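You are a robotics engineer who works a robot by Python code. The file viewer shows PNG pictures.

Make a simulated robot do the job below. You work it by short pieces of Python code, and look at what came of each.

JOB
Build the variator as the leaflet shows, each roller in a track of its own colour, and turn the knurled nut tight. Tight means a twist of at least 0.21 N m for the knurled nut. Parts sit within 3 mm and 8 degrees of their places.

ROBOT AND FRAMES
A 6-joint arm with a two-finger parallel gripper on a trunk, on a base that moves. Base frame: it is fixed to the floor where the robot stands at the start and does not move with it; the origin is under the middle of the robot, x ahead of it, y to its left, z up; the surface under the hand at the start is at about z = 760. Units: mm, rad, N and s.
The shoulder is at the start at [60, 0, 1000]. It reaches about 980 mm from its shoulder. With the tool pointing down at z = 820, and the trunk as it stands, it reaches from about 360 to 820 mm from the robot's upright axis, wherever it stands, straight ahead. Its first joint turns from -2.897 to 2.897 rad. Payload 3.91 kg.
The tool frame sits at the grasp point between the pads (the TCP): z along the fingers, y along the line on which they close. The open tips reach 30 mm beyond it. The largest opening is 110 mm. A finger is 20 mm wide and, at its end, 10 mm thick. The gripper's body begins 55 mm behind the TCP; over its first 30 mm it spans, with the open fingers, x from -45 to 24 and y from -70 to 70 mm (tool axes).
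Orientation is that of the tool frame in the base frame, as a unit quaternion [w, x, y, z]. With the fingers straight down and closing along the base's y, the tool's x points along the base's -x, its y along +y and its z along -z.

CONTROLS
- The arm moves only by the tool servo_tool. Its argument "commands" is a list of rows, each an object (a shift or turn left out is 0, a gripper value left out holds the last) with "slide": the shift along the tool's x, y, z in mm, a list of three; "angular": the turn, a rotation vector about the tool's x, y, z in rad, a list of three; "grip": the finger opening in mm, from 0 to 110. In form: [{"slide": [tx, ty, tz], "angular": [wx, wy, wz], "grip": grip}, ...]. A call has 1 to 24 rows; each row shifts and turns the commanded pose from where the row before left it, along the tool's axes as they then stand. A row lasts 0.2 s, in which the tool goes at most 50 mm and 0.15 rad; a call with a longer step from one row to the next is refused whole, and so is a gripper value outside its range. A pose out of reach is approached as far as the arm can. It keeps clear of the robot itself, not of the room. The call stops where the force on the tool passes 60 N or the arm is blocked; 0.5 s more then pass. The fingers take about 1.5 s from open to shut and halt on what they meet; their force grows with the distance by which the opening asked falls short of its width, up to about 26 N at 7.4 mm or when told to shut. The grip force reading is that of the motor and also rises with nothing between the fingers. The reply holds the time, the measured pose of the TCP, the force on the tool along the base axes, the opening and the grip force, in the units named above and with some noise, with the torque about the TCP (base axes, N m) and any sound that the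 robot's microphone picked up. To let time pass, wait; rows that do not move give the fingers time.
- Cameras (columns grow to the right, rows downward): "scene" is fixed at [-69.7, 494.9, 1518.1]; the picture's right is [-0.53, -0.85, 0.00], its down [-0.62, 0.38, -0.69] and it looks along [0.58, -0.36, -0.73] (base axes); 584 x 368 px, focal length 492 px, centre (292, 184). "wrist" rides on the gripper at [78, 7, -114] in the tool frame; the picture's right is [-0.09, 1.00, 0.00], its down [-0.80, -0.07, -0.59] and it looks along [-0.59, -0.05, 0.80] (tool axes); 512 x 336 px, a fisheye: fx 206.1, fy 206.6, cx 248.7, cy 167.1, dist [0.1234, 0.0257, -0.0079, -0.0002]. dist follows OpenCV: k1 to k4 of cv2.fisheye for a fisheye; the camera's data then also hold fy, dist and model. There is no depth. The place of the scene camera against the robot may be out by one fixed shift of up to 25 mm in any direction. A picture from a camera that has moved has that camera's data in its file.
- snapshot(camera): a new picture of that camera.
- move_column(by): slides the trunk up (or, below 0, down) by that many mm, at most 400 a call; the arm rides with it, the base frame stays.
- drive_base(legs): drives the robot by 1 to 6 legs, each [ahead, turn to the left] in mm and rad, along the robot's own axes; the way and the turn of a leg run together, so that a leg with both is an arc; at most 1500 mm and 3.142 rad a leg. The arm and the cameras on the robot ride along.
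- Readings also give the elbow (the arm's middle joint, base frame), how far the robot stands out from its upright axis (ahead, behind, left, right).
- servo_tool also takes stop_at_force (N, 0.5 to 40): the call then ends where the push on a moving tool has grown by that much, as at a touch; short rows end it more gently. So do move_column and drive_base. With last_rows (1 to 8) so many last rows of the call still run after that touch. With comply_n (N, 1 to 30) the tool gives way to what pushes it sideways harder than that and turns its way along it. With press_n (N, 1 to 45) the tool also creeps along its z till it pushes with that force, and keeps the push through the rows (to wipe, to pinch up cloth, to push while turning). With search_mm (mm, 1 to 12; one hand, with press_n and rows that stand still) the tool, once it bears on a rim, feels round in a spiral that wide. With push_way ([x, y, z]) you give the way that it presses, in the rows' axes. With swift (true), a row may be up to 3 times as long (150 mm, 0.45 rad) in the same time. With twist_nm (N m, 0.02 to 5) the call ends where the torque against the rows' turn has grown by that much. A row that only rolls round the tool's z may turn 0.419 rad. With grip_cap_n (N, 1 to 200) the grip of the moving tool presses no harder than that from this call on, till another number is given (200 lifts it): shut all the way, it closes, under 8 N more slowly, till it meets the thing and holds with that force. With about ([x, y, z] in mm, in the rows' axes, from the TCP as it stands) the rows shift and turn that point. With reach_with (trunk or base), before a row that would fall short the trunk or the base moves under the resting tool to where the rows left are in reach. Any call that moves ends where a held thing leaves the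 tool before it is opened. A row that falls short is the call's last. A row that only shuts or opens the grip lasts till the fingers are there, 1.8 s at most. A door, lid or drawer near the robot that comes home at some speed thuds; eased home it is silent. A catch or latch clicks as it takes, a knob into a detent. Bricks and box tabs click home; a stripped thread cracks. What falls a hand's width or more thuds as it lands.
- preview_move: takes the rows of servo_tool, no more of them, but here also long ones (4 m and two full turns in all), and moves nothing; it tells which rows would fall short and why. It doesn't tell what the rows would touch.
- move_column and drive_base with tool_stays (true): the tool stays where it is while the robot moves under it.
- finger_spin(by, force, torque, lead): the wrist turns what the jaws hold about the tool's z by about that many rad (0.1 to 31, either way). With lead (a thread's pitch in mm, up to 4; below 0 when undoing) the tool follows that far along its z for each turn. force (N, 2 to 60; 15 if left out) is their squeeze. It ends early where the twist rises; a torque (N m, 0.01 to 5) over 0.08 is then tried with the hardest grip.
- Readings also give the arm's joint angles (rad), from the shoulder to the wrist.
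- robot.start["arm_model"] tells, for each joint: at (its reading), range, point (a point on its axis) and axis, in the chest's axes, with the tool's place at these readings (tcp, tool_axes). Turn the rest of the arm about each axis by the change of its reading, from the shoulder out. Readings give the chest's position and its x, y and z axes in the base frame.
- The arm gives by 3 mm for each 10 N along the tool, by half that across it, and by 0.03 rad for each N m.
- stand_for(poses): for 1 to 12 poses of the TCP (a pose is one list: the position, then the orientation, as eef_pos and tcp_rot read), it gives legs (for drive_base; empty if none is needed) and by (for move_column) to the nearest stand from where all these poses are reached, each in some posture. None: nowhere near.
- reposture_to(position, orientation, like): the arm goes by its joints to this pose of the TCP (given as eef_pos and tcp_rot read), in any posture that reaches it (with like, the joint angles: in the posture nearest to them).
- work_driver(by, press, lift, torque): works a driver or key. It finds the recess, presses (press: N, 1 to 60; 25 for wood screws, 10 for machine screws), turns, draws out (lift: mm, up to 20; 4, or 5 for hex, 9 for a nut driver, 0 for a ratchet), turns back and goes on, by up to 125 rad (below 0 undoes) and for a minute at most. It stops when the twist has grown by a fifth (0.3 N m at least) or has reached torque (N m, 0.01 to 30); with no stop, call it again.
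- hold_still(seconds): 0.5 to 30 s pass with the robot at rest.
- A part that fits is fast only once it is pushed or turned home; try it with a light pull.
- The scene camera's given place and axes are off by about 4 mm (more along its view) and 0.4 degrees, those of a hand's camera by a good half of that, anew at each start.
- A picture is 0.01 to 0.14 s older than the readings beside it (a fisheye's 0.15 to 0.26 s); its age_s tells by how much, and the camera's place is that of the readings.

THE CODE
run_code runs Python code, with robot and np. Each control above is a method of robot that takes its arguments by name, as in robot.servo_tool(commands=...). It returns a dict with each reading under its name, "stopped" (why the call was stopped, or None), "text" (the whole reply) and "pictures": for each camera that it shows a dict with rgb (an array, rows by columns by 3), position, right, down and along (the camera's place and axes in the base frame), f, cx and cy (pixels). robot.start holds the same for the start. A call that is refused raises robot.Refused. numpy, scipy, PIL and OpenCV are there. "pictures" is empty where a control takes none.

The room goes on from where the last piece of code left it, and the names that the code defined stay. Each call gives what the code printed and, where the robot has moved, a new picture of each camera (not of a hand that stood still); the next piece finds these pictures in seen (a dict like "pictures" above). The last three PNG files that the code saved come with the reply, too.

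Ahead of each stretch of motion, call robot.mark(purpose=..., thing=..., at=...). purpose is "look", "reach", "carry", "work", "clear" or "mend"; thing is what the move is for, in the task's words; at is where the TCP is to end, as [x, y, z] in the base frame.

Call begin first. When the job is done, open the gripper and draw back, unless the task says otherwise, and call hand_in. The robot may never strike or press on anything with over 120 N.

Request:
begin()

```text
The code runs in /workdir/runs/start0.
time_s: 0.0
eef_pos: [440.8, 15.0, 1125.7]
tcp_rot: [0.0, -0.001, 1.0, 0.0]
ft_force: [-0.3, -0.2, -0.8]
moment: [-0.01, 0.0, -0.01]
finger_gap: 110.1
gripper_force: 0.1
joint angles: [-0.038, -0.054, 0.0, 1.918, 0.0, 1.278, 0.038]
elbow: [75.6, 3.2, 1399.4]
trunk travel left (down, up): [-425.0, 185.0]
robot x, y, heading: [1.1, -1.0, 0.004]
stands out: [486.0, 260.0, 263.0, 263.0]
chest position: [0.6, -0.7, 999.5]
chest axes: [[1.0, 0.0, -0.0001], [0.0, 1.0, 0.0], [0.0001, 0.0, 1.0]]
at 0 s; pictures: scene, wrist
```

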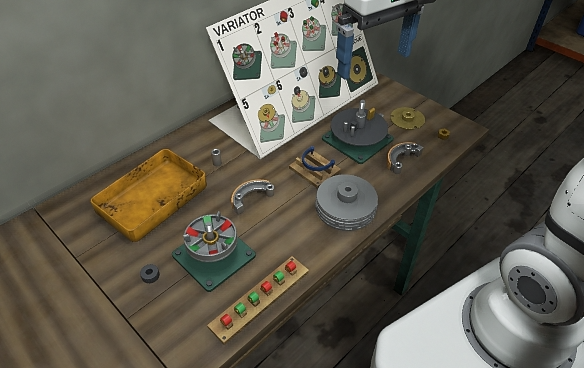

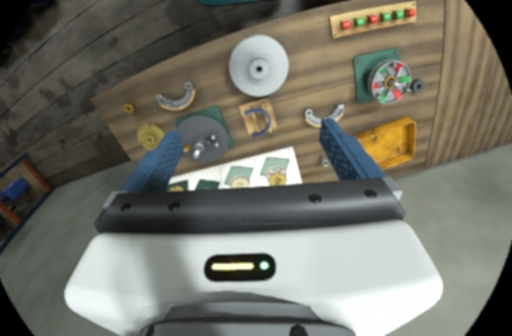

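```python
import numpy as np, cv2, os, json
from PIL import Image
print(os.getcwd())
st=robot.start
print(st.keys())
for k,v in st.items():
    if k not in('pictures',): print(k, v)
for c,p in st['pictures'].items():
    print(c,{k:(v if k!='rgb' else v.shape) for k,v in p.items()})
def crop(img,x0,y0,x1,y1,s,name):
    im=Image.fromarray(img[y0:y1,x0:x1]).resize((int((x1-x0)*s),int((y1-y0)*s)),Image.LANCZOS); im.save(name); return im
sc=st['pictures']['scene']['rgb']
crop(sc,195,0,395,170,6,'a.png')
crop(sc,120,170,330,350,5,'b.png')
crop(sc,270,80,480,250,5,'c.png')
```

```text
/workdir/runs/start0
dict_keys(['stopped', 'text', 'time_s', 'eef_pos', 'tcp_rot', 'ft_force', 'moment', 'finger_gap', 'gripper_force', 'joint angles', 'elbow', 'trunk travel left (down, up)', 'robot x, y, heading', 'stands out', 'chest position', 'chest axes', 'pictures', 'arm_model'])
stopped None
text time_s: 0.0
eef_pos: [440.8, 15.0, 1125.7]
tcp_rot: [0.0, -0.001, 1.0, 0.0]
ft_force: [-0.3, -0.2, -0.8]
moment: [-0.01, 0.0, -0.01]
finger_gap: 110.1
gripper_force: 0.1
joint angles: [-0.038, -0.054, 0.0, 1.918, 0.0, 1.278, 0.038]
elbow: [75.6, 3.2, 1399.4]
trunk travel left (down, up): [-425.0, 185.0]
robot x, y, heading: [1.1, -1.0, 0.004]
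stands out: [486.0, 260.0, 263.0, 263.0]
chest position: [0.6, -0.7, 999.5]
chest axes: [[1.0, 0.0, -0.0001], [0.0, 1.0, 0.0], [0.0001, 0.0, 1.0]]
time_s 0.0
eef_pos [440.8, 15.0, 1125.7]
tcp_rot [0.0, -0.001, 1.0, 0.0]
ft_force [-0.3, -0.2, -0.8]
moment [-0.01, 0.0, -0.01]
finger_gap 110.1
gripper_force 0.1
joint angles [-0.038, -0.054, 0.0, 1.918, 0.0, 1.278, 0.038]
elbow [75.6, 3.2, 1399.4]
trunk travel left (down, up) [-425.0, 185.0]
robot x, y, heading [1.1, -1.0, 0.004]
stands out [486.0, 260.0, 263.0, 263.0]
chest position [0.6, -0.7, 999.5]
chest axes [[1.0, 0.0, -0.0001], [0.0, 1.0, 0.0], [0.0001, 0.0, 1.0]]
arm_model {'at': [-0.0391, -0.05445, 0.0, 1.91777, -0.00017, 1.2781, 0.03927], 'range': [[-2.86234, 2.86234], [-1.46608, 2.05949], [0.0, 0.0], [0.03491, 2.56563], [-2.86234, 2.86234], [-2.00713, 2.00713], [-3.00197, 3.00197]], 'point': [[60.0, 0.0, -159.8], [59.9, 0.0, 0.2], [53.4, -0.3, 120.0], [75.9, 0.6, 401.6], [200.0, 5.4, 403.7], [440.8, 14.9, 331.1], [440.8, 14.9, 261.1]], 'axis': [[0.0001, 0.0, -1.0], [-0.0391, 0.9992, 0.0], [0.0, 0.0, 0.0], [-0.0391, 0.9992, 0.0], [0.9568, 0.0375, -0.2883], [-0.0391, 0.9992, -0.0001], [0.0001, -0.0001, -1.0]], 'slides': [False, False, False, False, False, False, False], 'tcp': [440.8, 14.9, 126.1], 'tool_axes': [[-1.0, 0.0, -0.0001], [0.0, 1.0, -0.0001], [0.0001, -0.0001, -1.0]]}
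scene {'position': array([ -69.7,  494.9, 1518.1]), 'right': array([-0.5259, -0.8505,  0.    ]), 'down': array([-0.6177,  0.382 , -0.6875]), 'along': array([ 0.5847, -0.3616, -0.7262]), 'f': 492.5, 'cx': 292.0, 'cy': 184.0, 'age_s': 0.033, 'rgb': (368, 584, 3)}
wrist {'position': array([ 362.4,   21. , 1239.2]), 'right': array([8.700e-02, 9.962e-01, 3.000e-04]), 'down': array([ 0.8005, -0.0701,  0.5952]), 'along': array([ 0.593 , -0.0516, -0.8036]), 'f': 206.1, 'cx': 248.7, 'cy': 167.1, 'fy': 206.6, 'dist': array([ 0.1234,  0.0257, -0.0079, -0.0002]), 'model': 'fisheye', 'age_s': 0.16, 'rgb': (336, 512, 3)}
at 0 s; pictures: a.png, b.png, c.png
```

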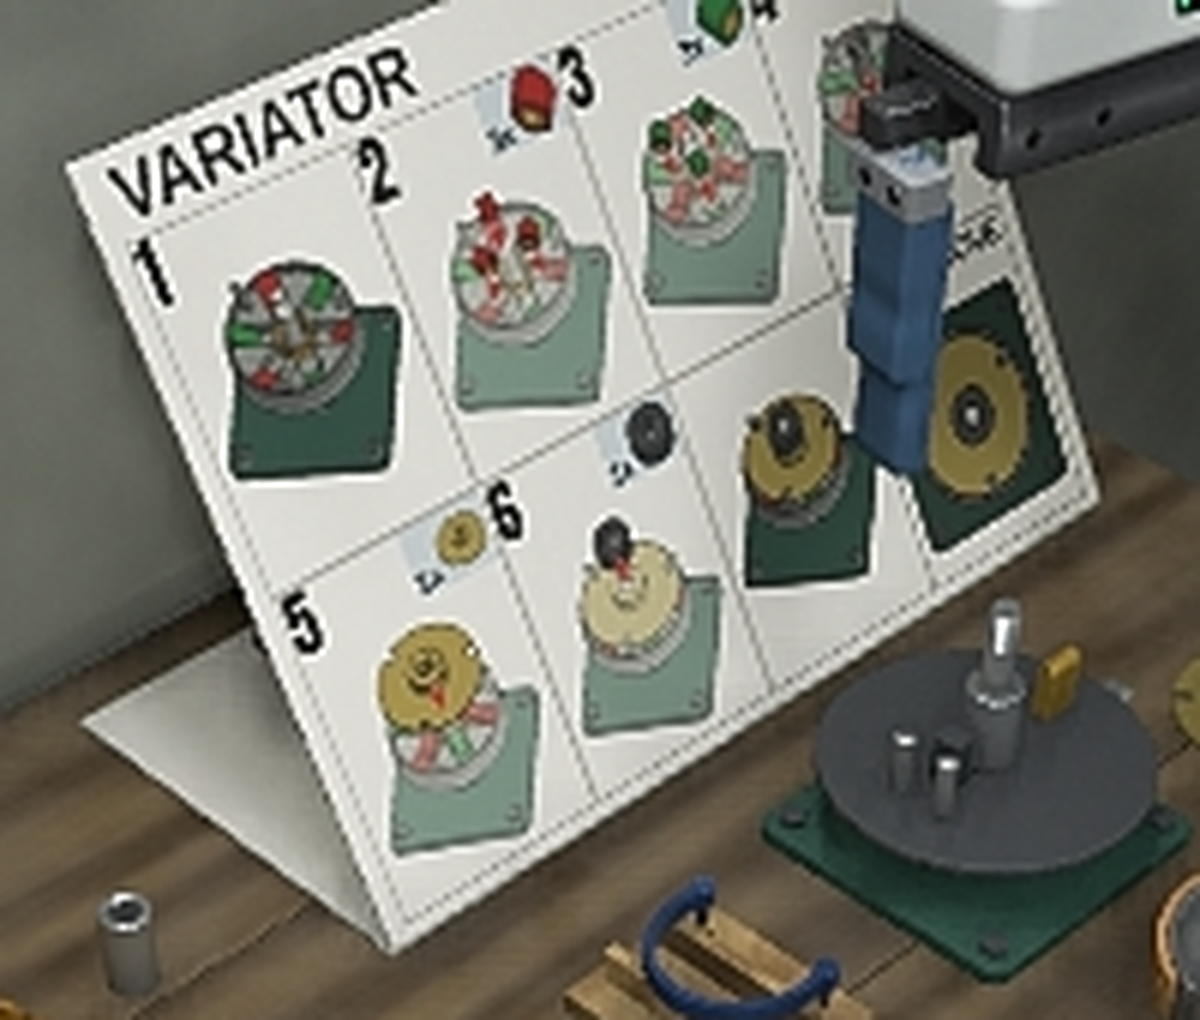

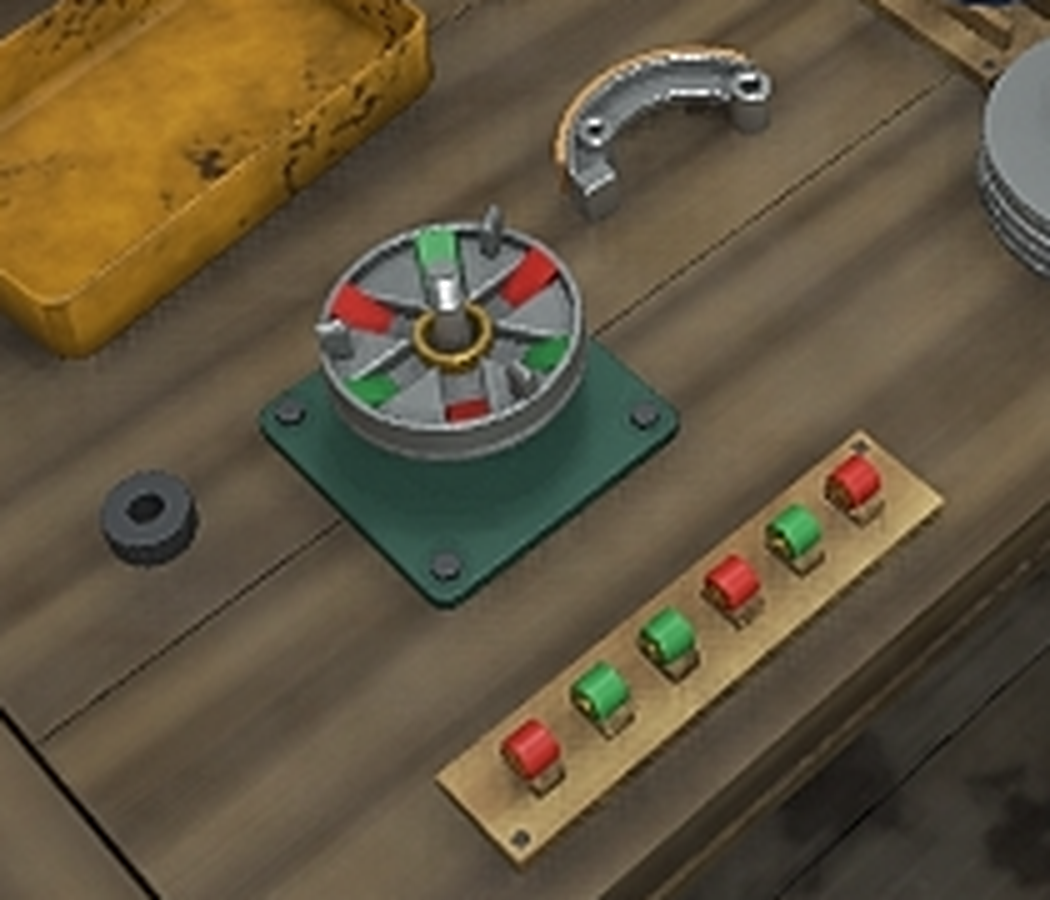

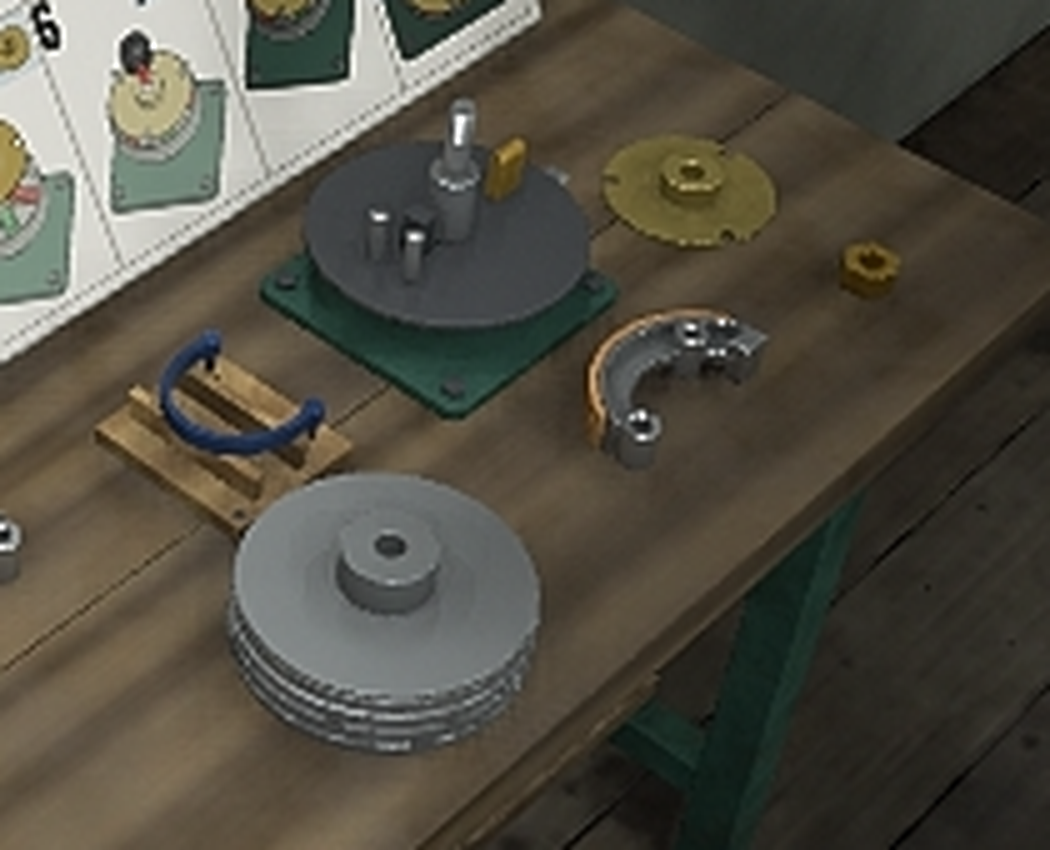

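```python
from scipy.spatial.transform import Rotation as Rot
from scipy.optimize import least_squares
import time
def snap(cam,n=1):
    ims=[]
    for i in range(n):
        r=robot.snapshot(camera=cam); p=r['pictures'][cam]; ims.append(p['rgb'].astype(float))
    p=dict(p); p['avg']=np.mean(ims,0); p['rgb']=np.clip(p['avg']+.5,0,255).astype(np.uint8); p['r']={k:v for k,v in r.items() if k not in('pictures',)}
    return p
def Rc(p): return np.array([p['right'],p['down'],p['along']],float)
def proj(p,X):
    X=np.atleast_2d(np.array(X,float)); c=(X-p['position'])@Rc(p).T
    if p.get('model')=='fisheye':
        r=np.hypot(c[:,0],c[:,1]); th=np.arctan2(r,c[:,2]); k=p['dist']
        td=th*(1+k[0]*th**2+k[1]*th**4+k[2]*th**6+k[3]*th**8); s=td/np.maximum(r,1e-9)
        return np.c_[p['f']*c[:,0]*s+p['cx'],p['fy']*c[:,1]*s+p['cy']]
    return np.c_[p['f']*c[:,0]/c[:,2]+p['cx'],p['f']*c[:,1]/c[:,2]+p['cy']]
def ray(p,uv):
    uv=np.atleast_2d(np.array(uv,float))
    if p.get('model')=='fisheye':
        x=(uv[:,0]-p['cx'])/p['f']; y=(uv[:,1]-p['cy'])/p['fy']; td=np.hypot(x,y); th=td.copy(); k=p['dist']
        for i in range(30):
            f=th*(1+k[0]*th**2+k[1]*th**4+k[2]*th**6+k[3]*th**8)-td
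            th-=f/(1+3*k[0]*th**2+5*k[1]*th**4+7*k[2]*th**6+9*k[3]*th**8)
        s=np.sin(th)/np.maximum(td,1e-9); d=np.c_[x*s,y*s,np.cos(th)]
    else:
        d=np.c_[(uv[:,0]-p['cx'])/p['f'],(uv[:,1]-p['cy'])/p['f'],np.ones(len(uv))]
    d=d@Rc(p); return d/np.linalg.norm(d,axis=1)[:,None]
def onz(p,uv,z):
    d=ray(p,uv); t=(z-p['position'][2])/d[:,2]; return p['position']+d*t[:,None]
def tri(obs):
    A=np.zeros((3,3)); b=np.zeros(3)
    for p,uv in obs:
        d=ray(p,uv)[0]; M=np.eye(3)-np.outer(d,d); A+=M; b+=M@p['position']
    X=np.linalg.solve(A,b); return X,[np.round(proj(p,X)[0]-uv,1) for p,uv in obs]
def ortho(p,x0,x1,y0,y1,z,s=3):
    # top view: up = +x, left = +y
    xs=np.arange(x1,x0,-1/s); ys=np.arange(y1,y0,-1/s)
    Y,X=np.meshgrid(ys,xs); P=np.c_[X.ravel(),Y.ravel(),np.full(X.size,z)]
    uv=proj(p,P).astype(np.float32)
    src=p.get('avg',p['rgb']).astype(np.float32)
    im=cv2.remap(src,uv[:,0].reshape(X.shape),uv[:,1].reshape(X.shape),cv2.INTER_CUBIC)
    return np.clip(im,0,255).astype(np.uint8)
np.set_printoptions(precision=2,suppress=True,linewidth=150)
S0=snap('scene',8); W0=snap('wrist',8)
print(S0['r']['time_s'])
Image.fromarray(W0['rgb']).resize((1536,1008),Image.LANCZOS).save('a.png')
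Image.fromarray(S0['rgb']).resize((1752,1104),Image.LANCZOS).save('b.png')
pts={'variator hub':((210.5,237),(390,81)),'nut':((149.5,272),(418,87)),'plate':((408,115),(149,136)),'goldnut':((444,132),(129,108)),'bush':((216,152),(324,161)),
'r1':((226,319.5),(411.5,13)),'r6':((290.5,266),(346,25)),'drum':((348,189),(259,69))}
for k,(a,b) in pts.items(): print(k,tri([(S0,a),(W0,b)]))
```

```text
Traceback (most recent call last):
  File "code2", line 47, in <module>
    print(S0['r']['time_s'])
          ~~~~~~~^^^^^^^^^^
KeyError: 'time_s'
at 0 s; pictures: none, as the robot has not moved
```

```python
print(S0['r'])
Image.fromarray(W0['rgb']).resize((1536,1008),Image.LANCZOS).save('a.png')
Image.fromarray(S0['rgb']).resize((1752,1104),Image.LANCZOS).save('b.png')
pts={'variator hub':((210.5,237),(390,81)),'nut':((149.5,272),(418,87)),'plate':((408,115),(149,136)),'goldnut':((444,132),(129,108)),'bush':((216,152),(324,161)),
'r1':((226,319.5),(411.5,13)),'r6':((290.5,266),(346,25)),'drum':((348,189),(259,69))}
for k,(a,b) in pts.items(): print(k,tri([(S0,a),(W0,b)]))
```

```text
{'stopped': None, 'text': 'taken', 'taken': ''}
variator hub (array([475.06, 332.98, 797.57]), [array([0.1, 0.1]), array([0. , 0.1])])
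nut (array([497.5 , 453.14, 753.25]), [array([-1. , -0.9]), array([-0.4, -0.8])])
plate (array([ 604.93, -278.84,  735.26]), [array([4.2, 0. ]), array([3.3, 1.6])])
goldnut (array([ 512.09, -309.26,  735.05]), [array([ 3.2, -0.6]), array([2.7, 0.8])])
bush (array([714.25, 211.03, 760.05]), [array([0.3, 0.3]), array([0.1, 0.3])])
r1 (array([327.22, 378.26, 769.2 ]), [array([0.1, 0. ]), array([0., 0.])])
r6 (array([363.35, 228.33, 762.09]), [array([0.9, 0.4]), array([0.5, 0.7])])
drum (array([447.27,  37.76, 783.27]), [array([1.5, 0.5]), array([1. , 1.2])])
at 0 s; pictures: a.png, b.png
```

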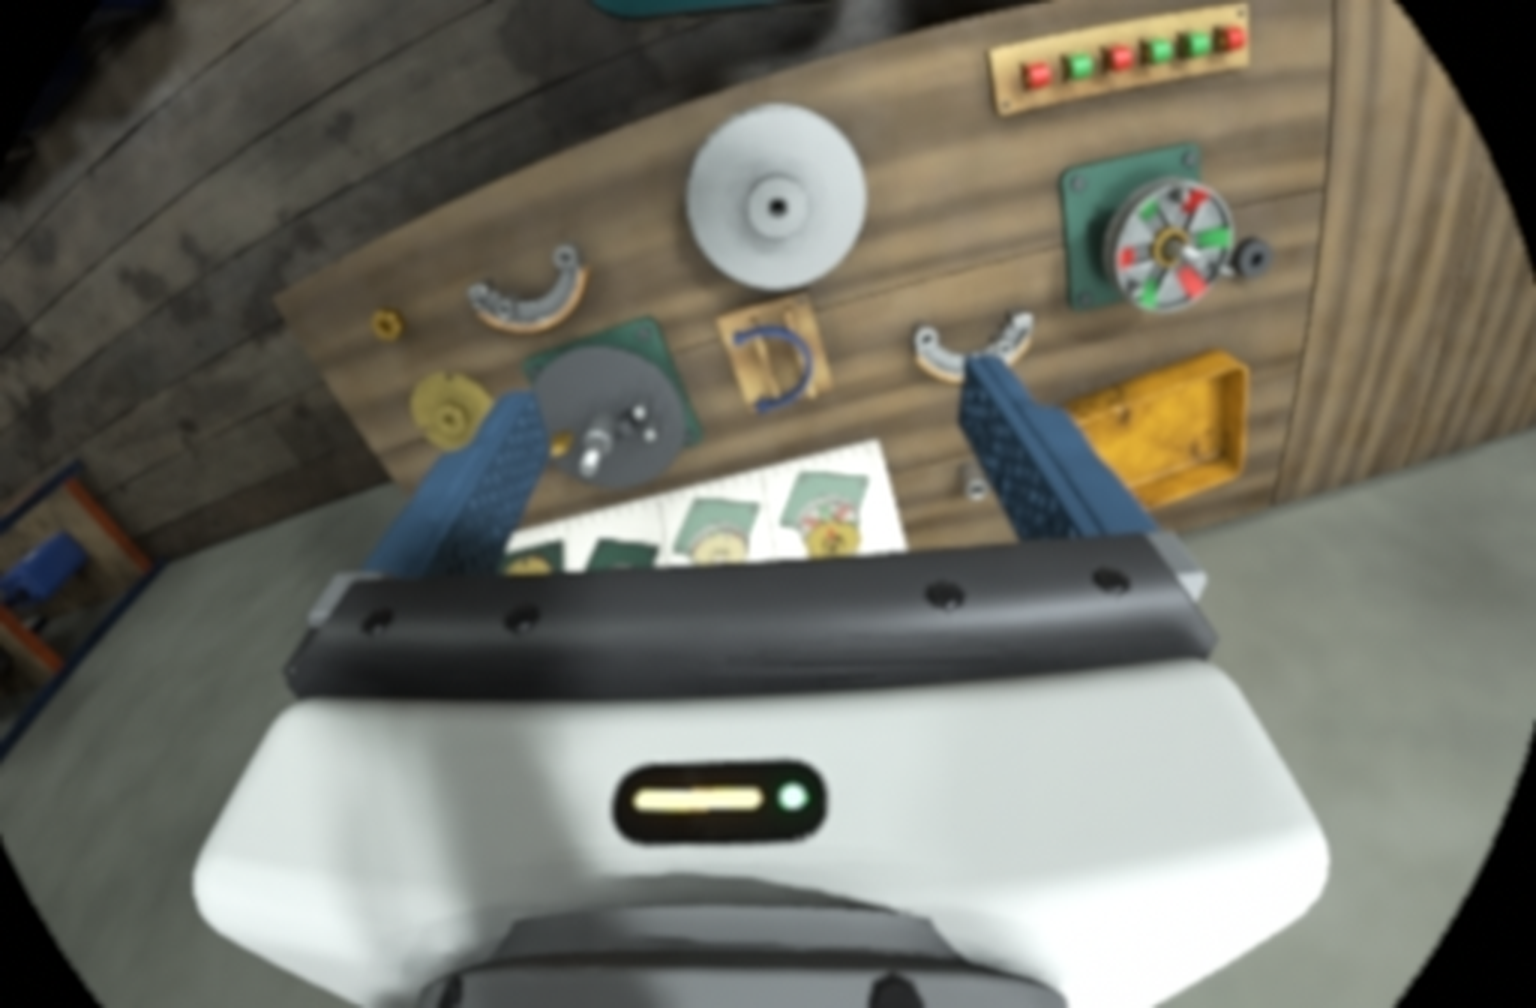

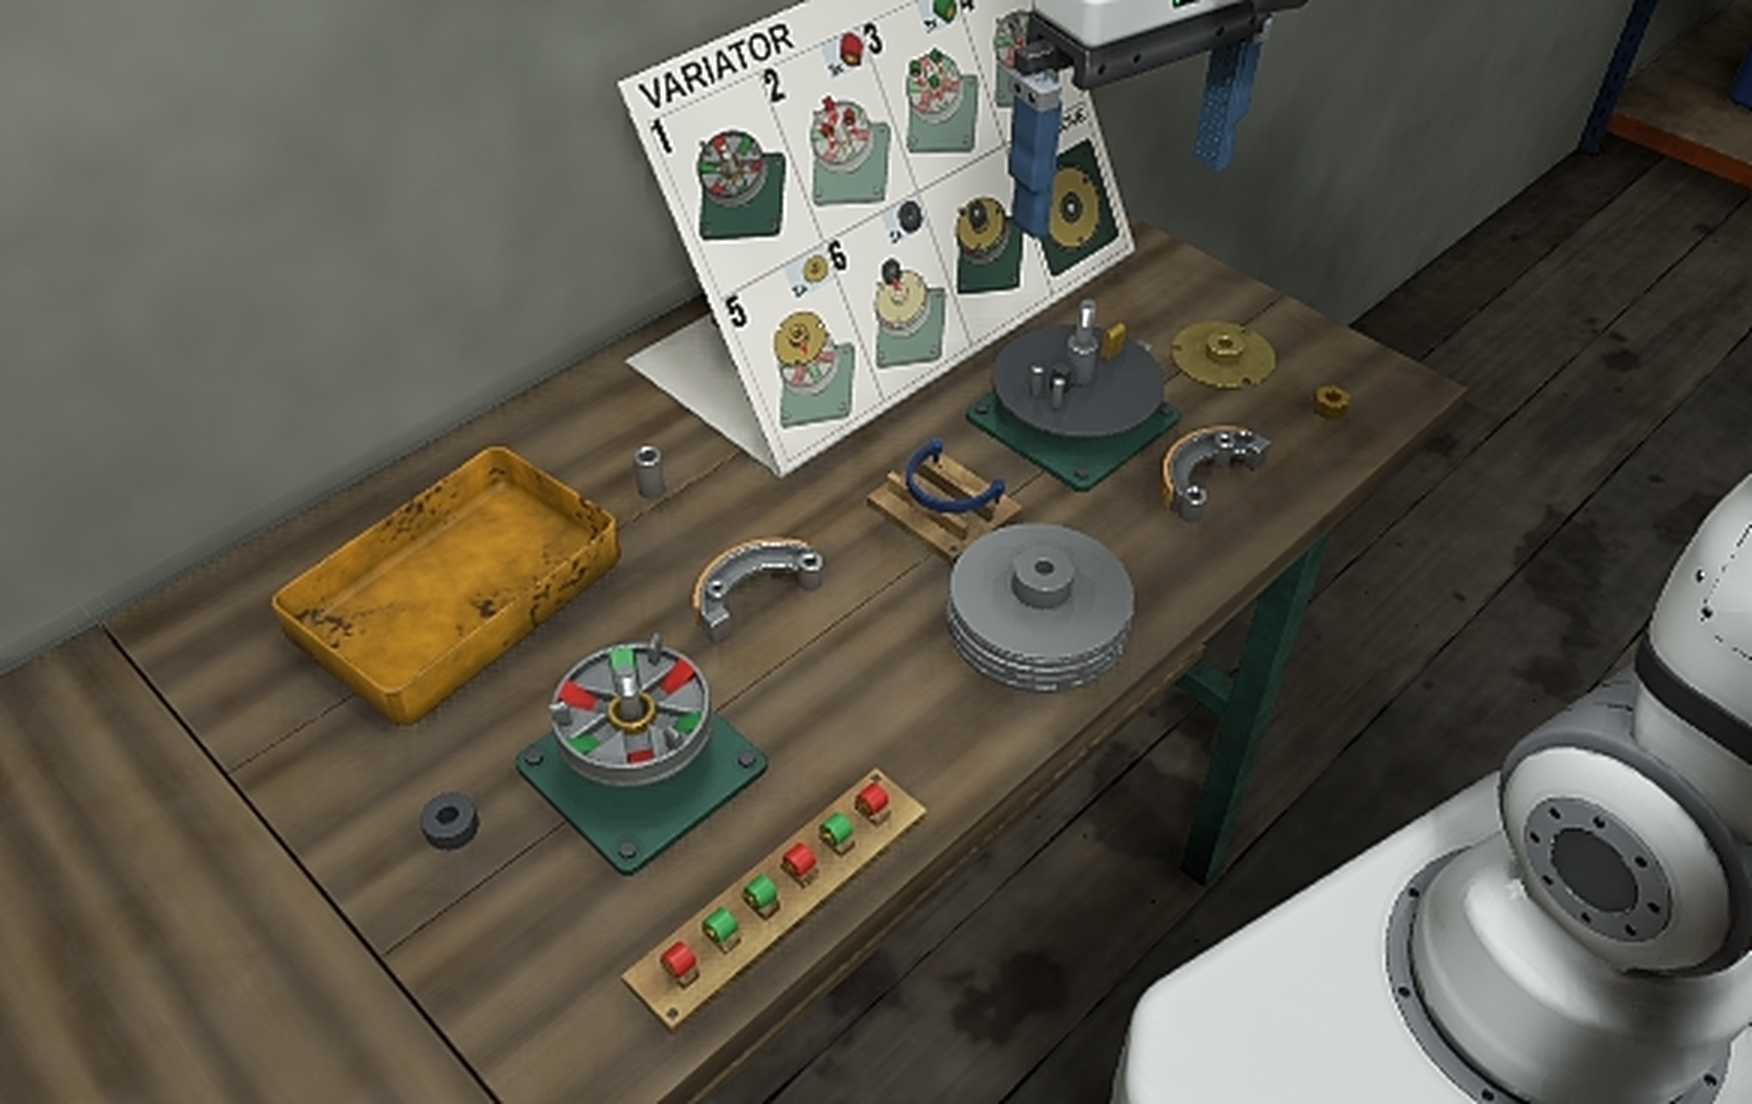

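```python
from PIL import ImageDraw
def view(p,x0,y0,x1,y1,s,name=None,pts=None,lines=None,gain=1.0,grid=False):
    src=p.get('avg',p['rgb']).astype(np.float32)*gain
    M=np.array([[s,0,-(x0-.5)*s-.5],[0,s,-(y0-.5)*s-.5]],np.float32)
    im=cv2.warpAffine(src,M,(int((x1-x0)*s),int((y1-y0)*s)),flags=cv2.INTER_CUBIC)
    im=Image.fromarray(np.clip(im,0,255).astype(np.uint8)); d=ImageDraw.Draw(im)
    f=lambda q:((q[0]-x0+.5)*s-.5,(q[1]-y0+.5)*s-.5)
    if grid:
        for x in range(int(np.ceil(x0/10)*10),x1,10):
            u=f((x,0))[0]; d.line([u,0,u,8],fill=(255,255,0)); d.text((u+2,8),str(x),fill=(255,255,0))
        for y in range(int(np.ceil(y0/10)*10),y1,10):
            v=f((0,y))[1]; d.line([0,v,8,v],fill=(255,255,0)); d.text((10,v-5),str(y),fill=(255,255,0))
    if pts is not None:
        for q in np.atleast_2d(pts):
            u,v=f(q); d.line([u-4,v,u+4,v],fill=(255,0,255)); d.line([u,v-4,u,v+4],fill=(255,0,255))
    if lines is not None:
        for L in lines: d.line([f(q) for q in L],fill=(0,255,255),width=1)
    if name: im.save(name)
    return im
def qR(q): return Rot.from_quat([q[1],q[2],q[3],q[0]]).as_matrix()
def fingerlines(pos,R,gap):
    L=[]
    for sg in(1,-1):
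        y0=sg*gap/2;y1=sg*(gap/2+10)
        c=np.array([[10,y0,30],[10,y1,30],[-10,y1,30],[-10,y0,30],[10,y0,30]],float); L.append(pos+c@R.T)
        for x in(10,-10):
            for y in(y0,y1): L.append(pos+np.array([[x,y,30],[x,y,-10]])@R.T)
    return L
pos=np.array(st['eef_pos']);R=qR(st['tcp_rot'])
L=fingerlines(pos,R,110)
view(S0,320,0,440,100,10,'a.png',lines=[proj(S0,l) for l in L],gain=1.5,grid=True)
view(W0,110,100,400,220,5,'b.png',lines=[proj(W0,l) for l in L],gain=1.2,grid=True)
Image.fromarray(np.vstack([ortho(S0,280,600,150,500,760,2.2),ortho(W0,280,600,150,500,760,2.2)])).save('c.png')
```

```text
at 0 s; pictures: a.png, b.png, c.png
```

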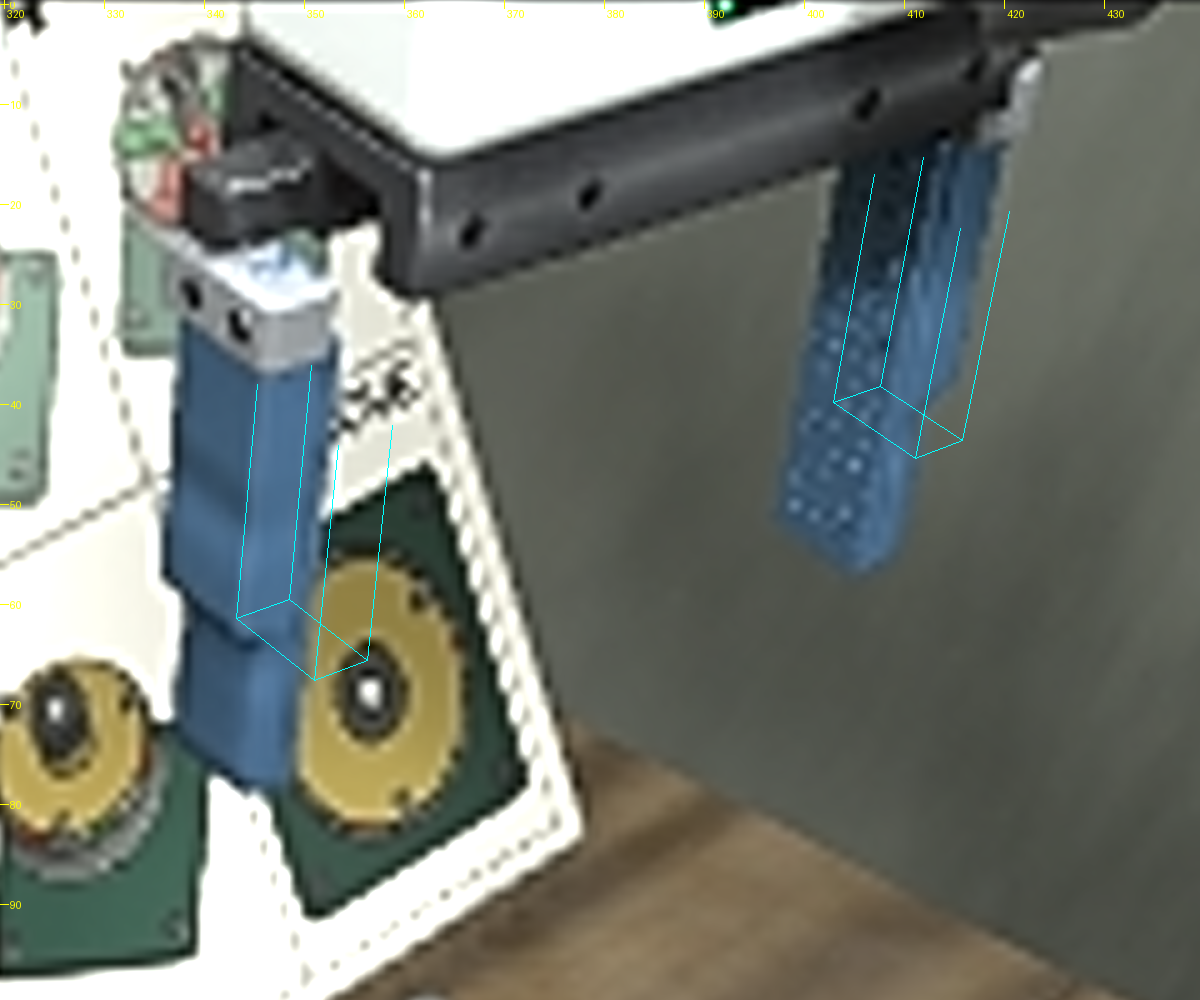

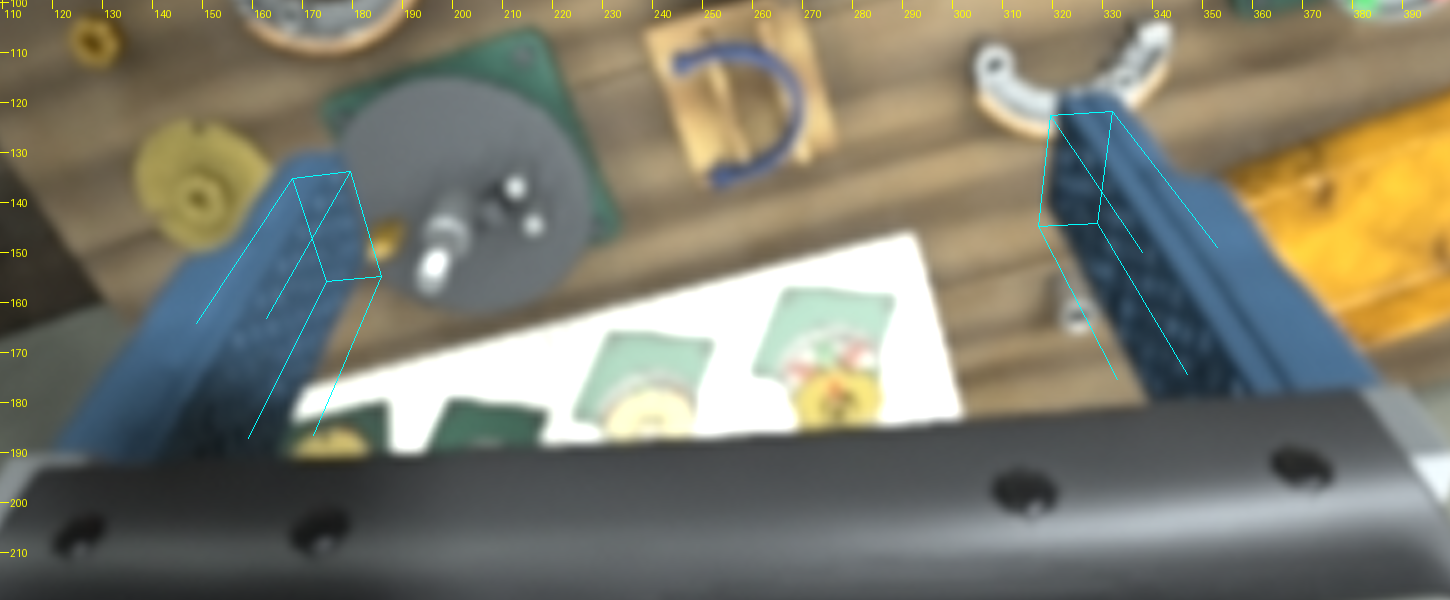

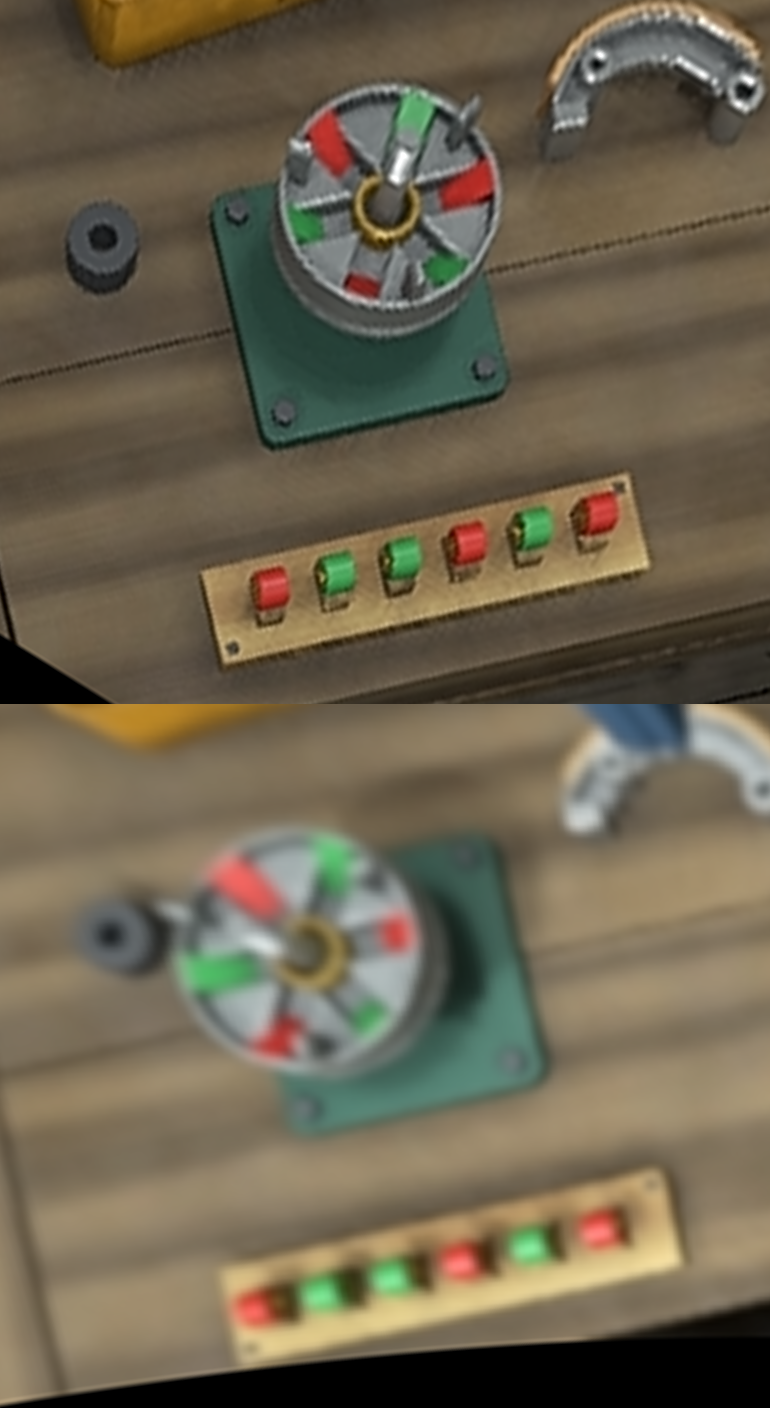

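```python
view(S0,160,200,320,350,8,'a.png',gain=1.3,grid=True)
view(W0,320,0,440,120,10,'b.png',gain=1.0,grid=True)
# leaflet rectified
src=np.float32([[206,26.5],[260.3,158.3],[377.7,82.5]])
c3=[onz(S0,src[1],750)[0],onz(S0,src[2],750)[0]]
print(c3)
view(S0,200,0,385,165,7,'c.png',grid=True)
```

```text
[array([654.4 , 131.29, 750.  ]), array([ 745.68, -278.21,  750.  ])]
at 0 s; pictures: a.png, b.png, c.png
```

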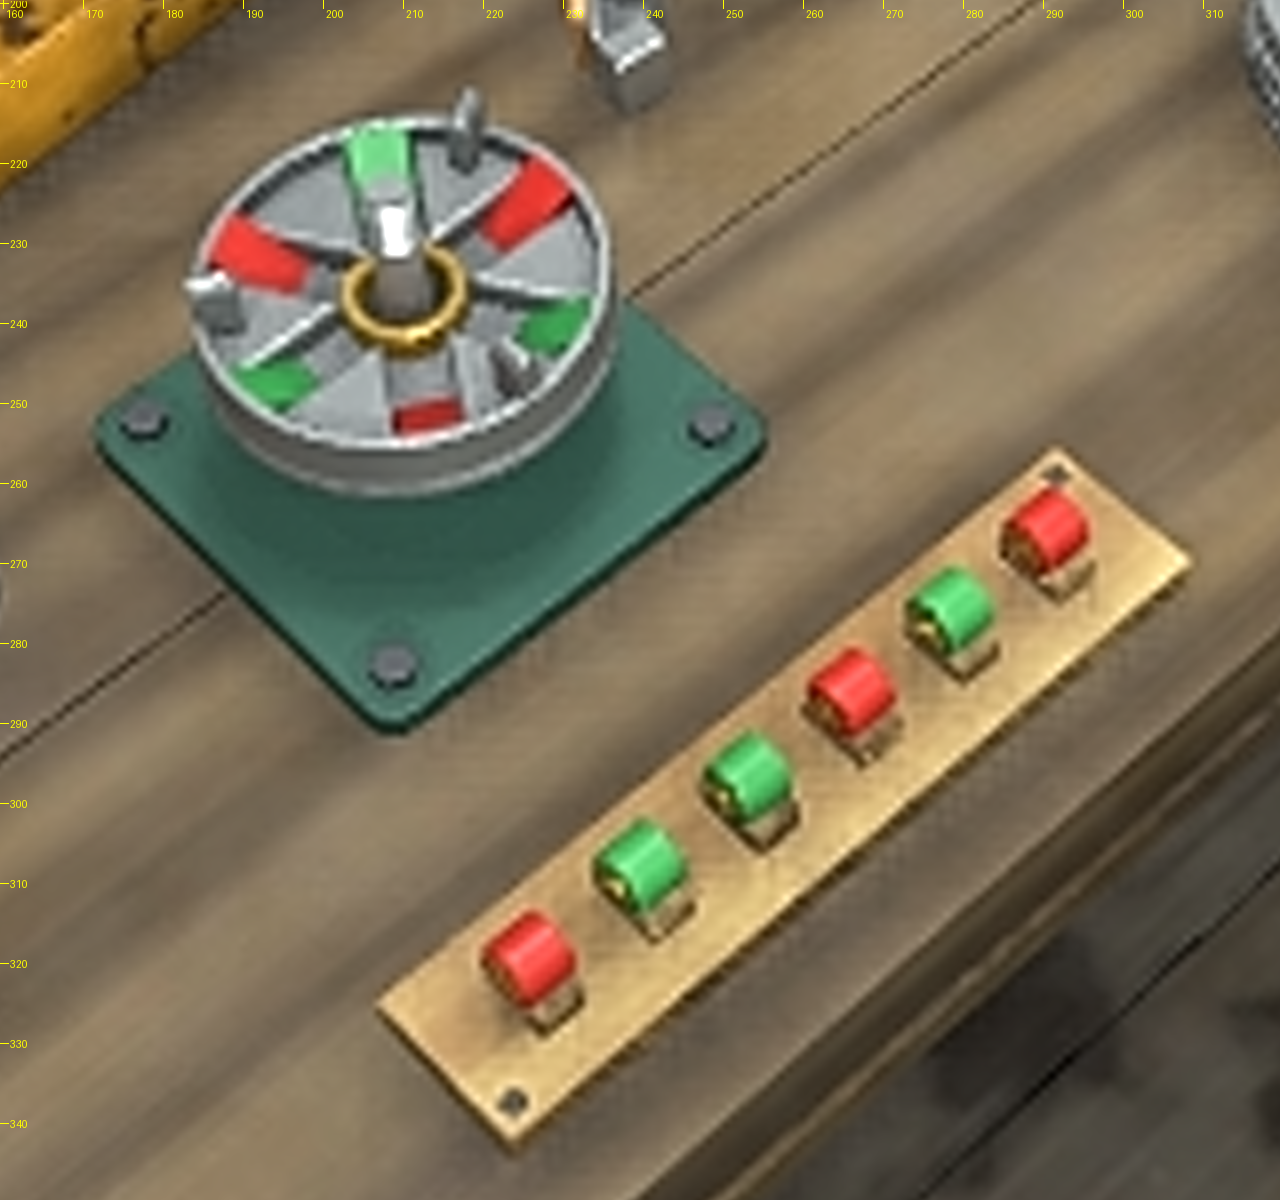

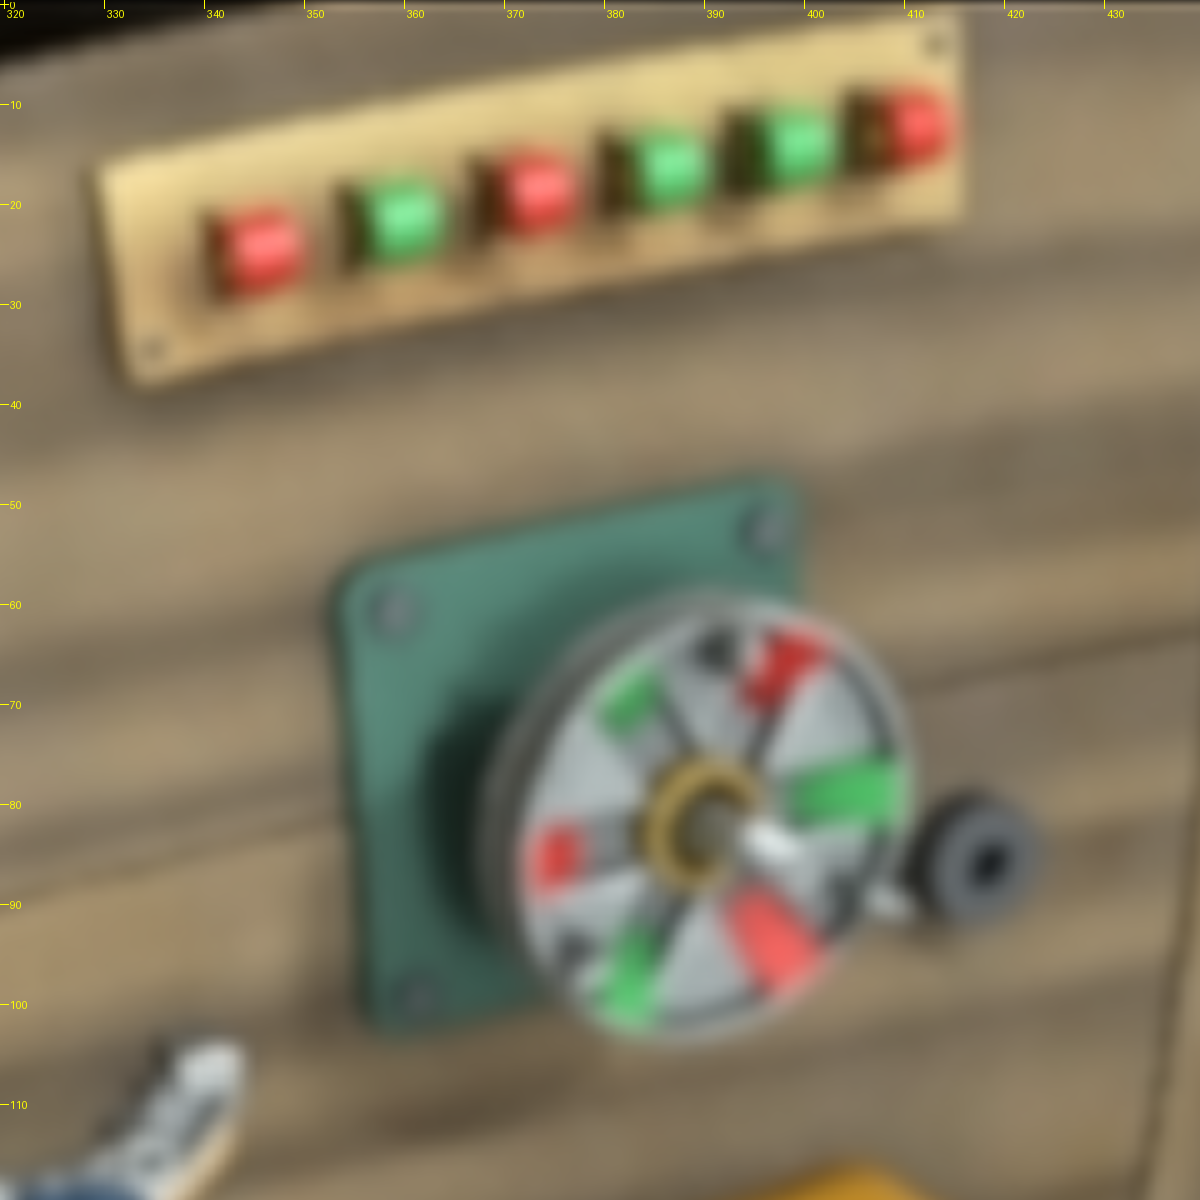

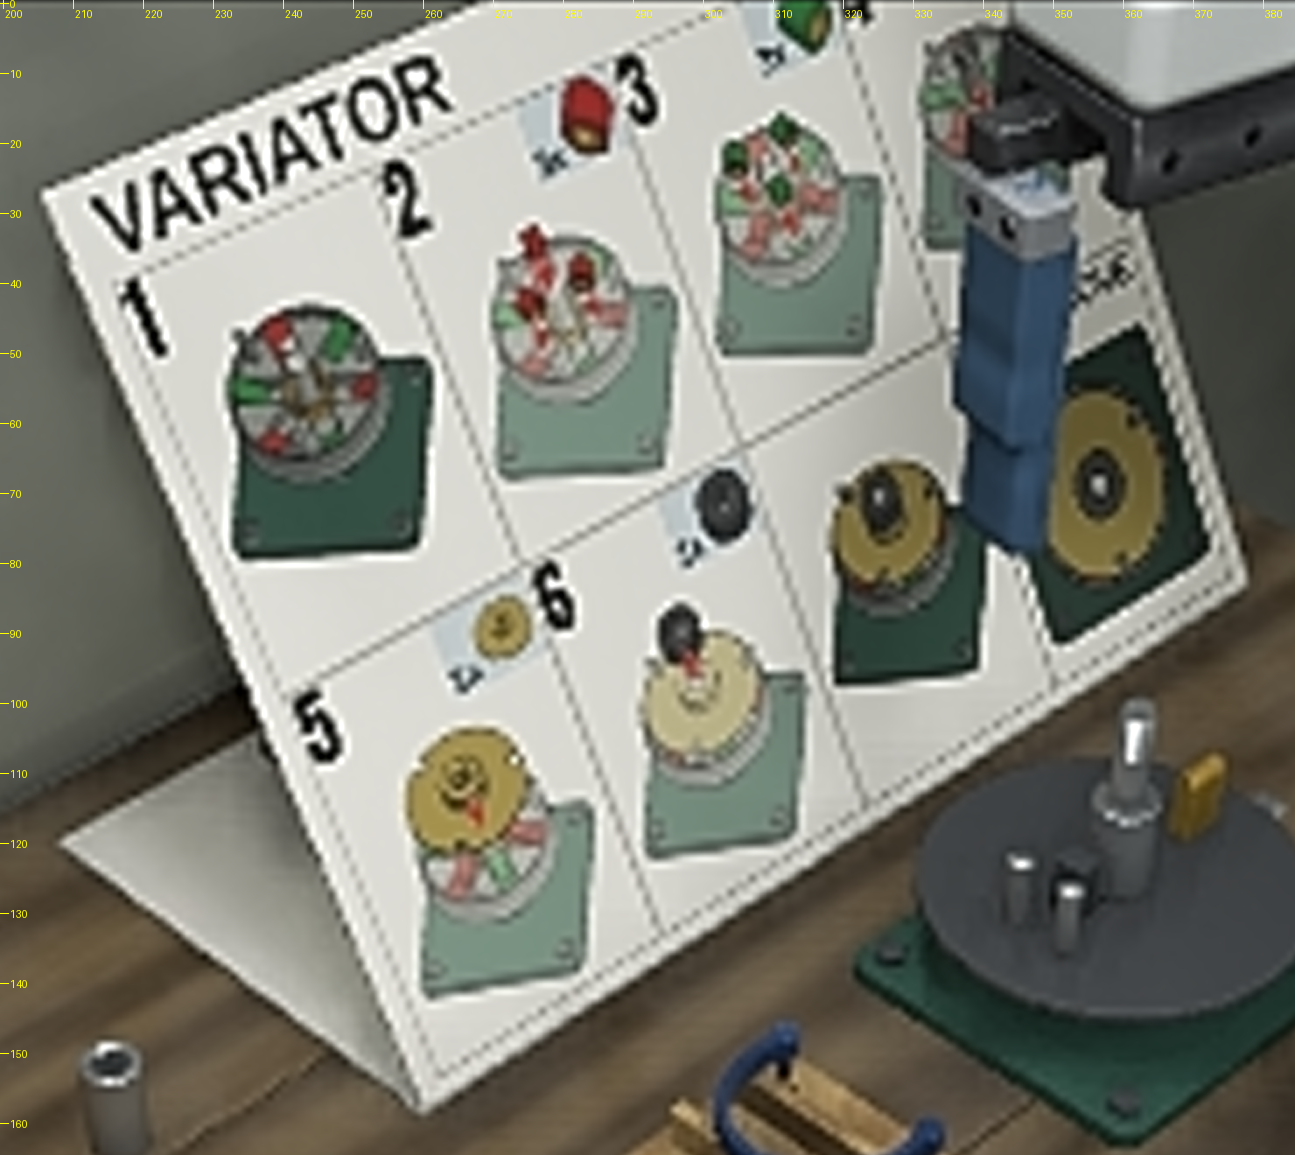

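```python
from scipy.interpolate import CubicSpline, PchipInterpolator
from scipy.spatial.transform import Slerp
R0=np.diag([-1.,1.,-1.])
def Ry(deg): return Rot.from_euler('z',deg,degrees=True).as_matrix()@R0
def yaw_of(R): return np.degrees(np.arctan2(-R[0,1],R[1,1]))
class St: pass
C=St(); C.r=st; C.pos=np.array(st['eef_pos'],float); C.R=qR(st['tcp_rot']); C.grip=110; C.log=[]
def upd(r,show=True):
    C.r=r; C.pos=np.array(r['eef_pos'],float); C.R=qR(r['tcp_rot']); C.log.append({k:v for k,v in r.items() if k!='pictures'})
    if show:
        tilt=np.degrees(C.R[:2,2])
        print('t',r.get('time_s'),'pos',C.pos,'yaw %.1f'%yaw_of(C.R),'tilt',tilt,'F',r['ft_force'],'M',r['moment'],'gap',r['finger_gap'],'gf',r['gripper_force'],'stopped',r['stopped'])
    return r
def rows_from(poses,p0,Rs,grips=None):
    rows=[];p=p0.copy();R=Rs.copy()
    for i,(q,Q) in enumerate(poses):
        row={'slide':[float(v) for v in R.T@(q-p)],'angular':[float(v) for v in Rot.from_matrix(R.T@Q).as_rotvec()]}
        if grips is not None and grips[i] is not None: row['grip']=float(grips[i])
        rows.append(row);p=q;R=Q
    return rows
def plan(wps,yaws=None,vmax=40,wmax=0.13,acc=12,blend=25,vend=None,p0=None,Rs=None):
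    # wps: list of points; yaws: yaw (deg, unwrapped) at each point or None to interpolate; corners are rounded
    p0=C.pos if p0 is None else p0; Rs=C.R if Rs is None else Rs
    P=[p0]+[np.array(w,float) for w in wps]; y0=yaw_of(Rs)
    Y=[y0]+(list(yaws) if yaws is not None else [y0]*len(wps))
    s=np.r_[0,np.cumsum([max(np.linalg.norm(P[i+1]-P[i]),1e-3) for i in range(len(P)-1)])]
    kn=[i for i,y in enumerate(Y) if y is not None]; Y=np.interp(s,s[kn],[Y[i] for i in kn])
    Q=np.c_[np.array(P),Y]; pts=[Q[0]]
    for i in range(1,len(Q)-1):
        b=blend[i-1] if hasattr(blend,'__len__') else blend
        la=s[i]-s[i-1]; lb=s[i+1]-s[i]; ba=min(b,la*(.5 if i>1 else .9)); bb=min(b,lb*(.5 if i<len(Q)-2 else .9))
        A=Q[i]+(Q[i-1]-Q[i])*ba/la; B=Q[i]+(Q[i+1]-Q[i])*bb/lb
        pts+=list(np.linspace(pts[-1],A,30)[1:])
        for t in np.linspace(0,1,30)[1:]: pts.append((1-t)**2*A+2*t*(1-t)*Q[i]+t*t*B)
    pts+=list(np.linspace(pts[-1],Q[-1],30)[1:]); pts=np.array(pts)
    d=np.diff(pts,axis=0); u=np.r_[0,np.cumsum(np.maximum(np.maximum(np.linalg.norm(d[:,:3],axis=1),np.radians(abs(d[:,3]))*vmax/wmax),1e-9))]
    Ltot=u[-1]; n=1
    while True:
        v=np.minimum(vmax,np.minimum(acc*np.arange(1,n+1),(acc if vend is None else vend)*np.arange(n,0,-1)))
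        if v.sum()>=Ltot: break
        n+=1
    uu=np.cumsum(v)/v.sum()*Ltot
    out=np.array([np.interp(uu,u,pts[:,k]) for k in range(4)]).T
    E=Rot.from_matrix(Ry(y0).T@Rs).as_rotvec()
    return [(o[:3],Ry(o[3])@Rot.from_rotvec(E*(1-uu[i]/Ltot)).as_matrix()) for i,o in enumerate(out)]
def go(wps,yaws=None,grip=None,grip_at=0,show=True,hold=0,pk=None,**kw):
    poses=plan(wps,yaws,**(pk or {})); poses+= [poses[-1]]*hold
    g=[None]*len(poses)
    if grip is not None: g[min(grip_at,len(poses)-1)]=grip; C.grip=grip
    rows=rows_from(poses,C.pos,C.R,g)
    nch=int(np.ceil(len(rows)/24)); sz=int(np.ceil(len(rows)/nch))
    for i in range(0,len(rows),sz):
        r=robot.servo_tool(commands=rows[i:i+sz],**kw); upd(r,show)
        if r['stopped']: print(r['text']); break
    return r
V={}
def shot(name,n=6,scene=True):
    w=snap('wrist',n); w['tp']=C.pos.copy(); w['tR']=C.R.copy(); w['gap']=C.r['finger_gap']; V['w'+name]=w
    if scene:
        s=snap('scene',n); s['tp']=C.pos.copy(); s['tR']=C.R.copy(); s['gap']=C.r['finger_gap']; V['s'+name]=s
        return w,s
    return w
for p,n in((W0,'w0'),(S0,'s0')):
    p['tp']=C.pos.copy();p['tR']=C.R.copy();p['gap']=110.1;V[n]=p
ps=plan([[420,235,945]],[13.5]); rows=rows_from(ps,C.pos,C.R); print(len(rows))
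print(robot.preview_move(commands=rows)['text'])
robot.mark(purpose='reach',thing='red roller',at=[420,235,945])
r=go([[420,235,945]],[13.5],grip=80); print(r['text'])
w,s=shot('1')
view(w,60,0,460,220,3.5,'a.png',grid=True)
view(s,195,0,395,170,6,'b.png',grid=True)
```

```text
10
every row is in reach
t 2.5 pos [421.5 234.1 943.7] yaw 13.4 tilt [-0.13  0.1 ] F [-0.4, -0.8, 0.9] M [0.0, -0.03, 0.01] gap 80.0 gf 0.1 stopped None
time_s: 2.5
eef_pos: [421.5, 234.1, 943.7]
tcp_rot: [-0.001, -0.117, 0.993, 0.001]
ft_force: [-0.4, -0.8, 0.9]
moment: [0.0, -0.03, 0.01]
finger_gap: 80.0
gripper_force: 0.1
joint angles: [-0.574, 0.255, 0.0, 2.082, 0.003, 0.806, 0.335]
elbow: [174.0, 73.4, 1376.7]
joints allow a turn about the tool's z of: [2.618, -3.316]
trunk travel left (down, up): [-425.0, 185.0]
robot x, y, heading: [1.1, -1.0, 0.004]
stands out: [481.0, 260.0, 294.0, 263.0]
chest position: [0.4, -0.7, 999.6]
chest axes: [[1.0, 0.0, 0.0001], [0.0, 1.0, 0.0001], [-0.0001, -0.0001, 1.0]]
at 2 s; pictures: scene, wrist, a.png, b.png
```

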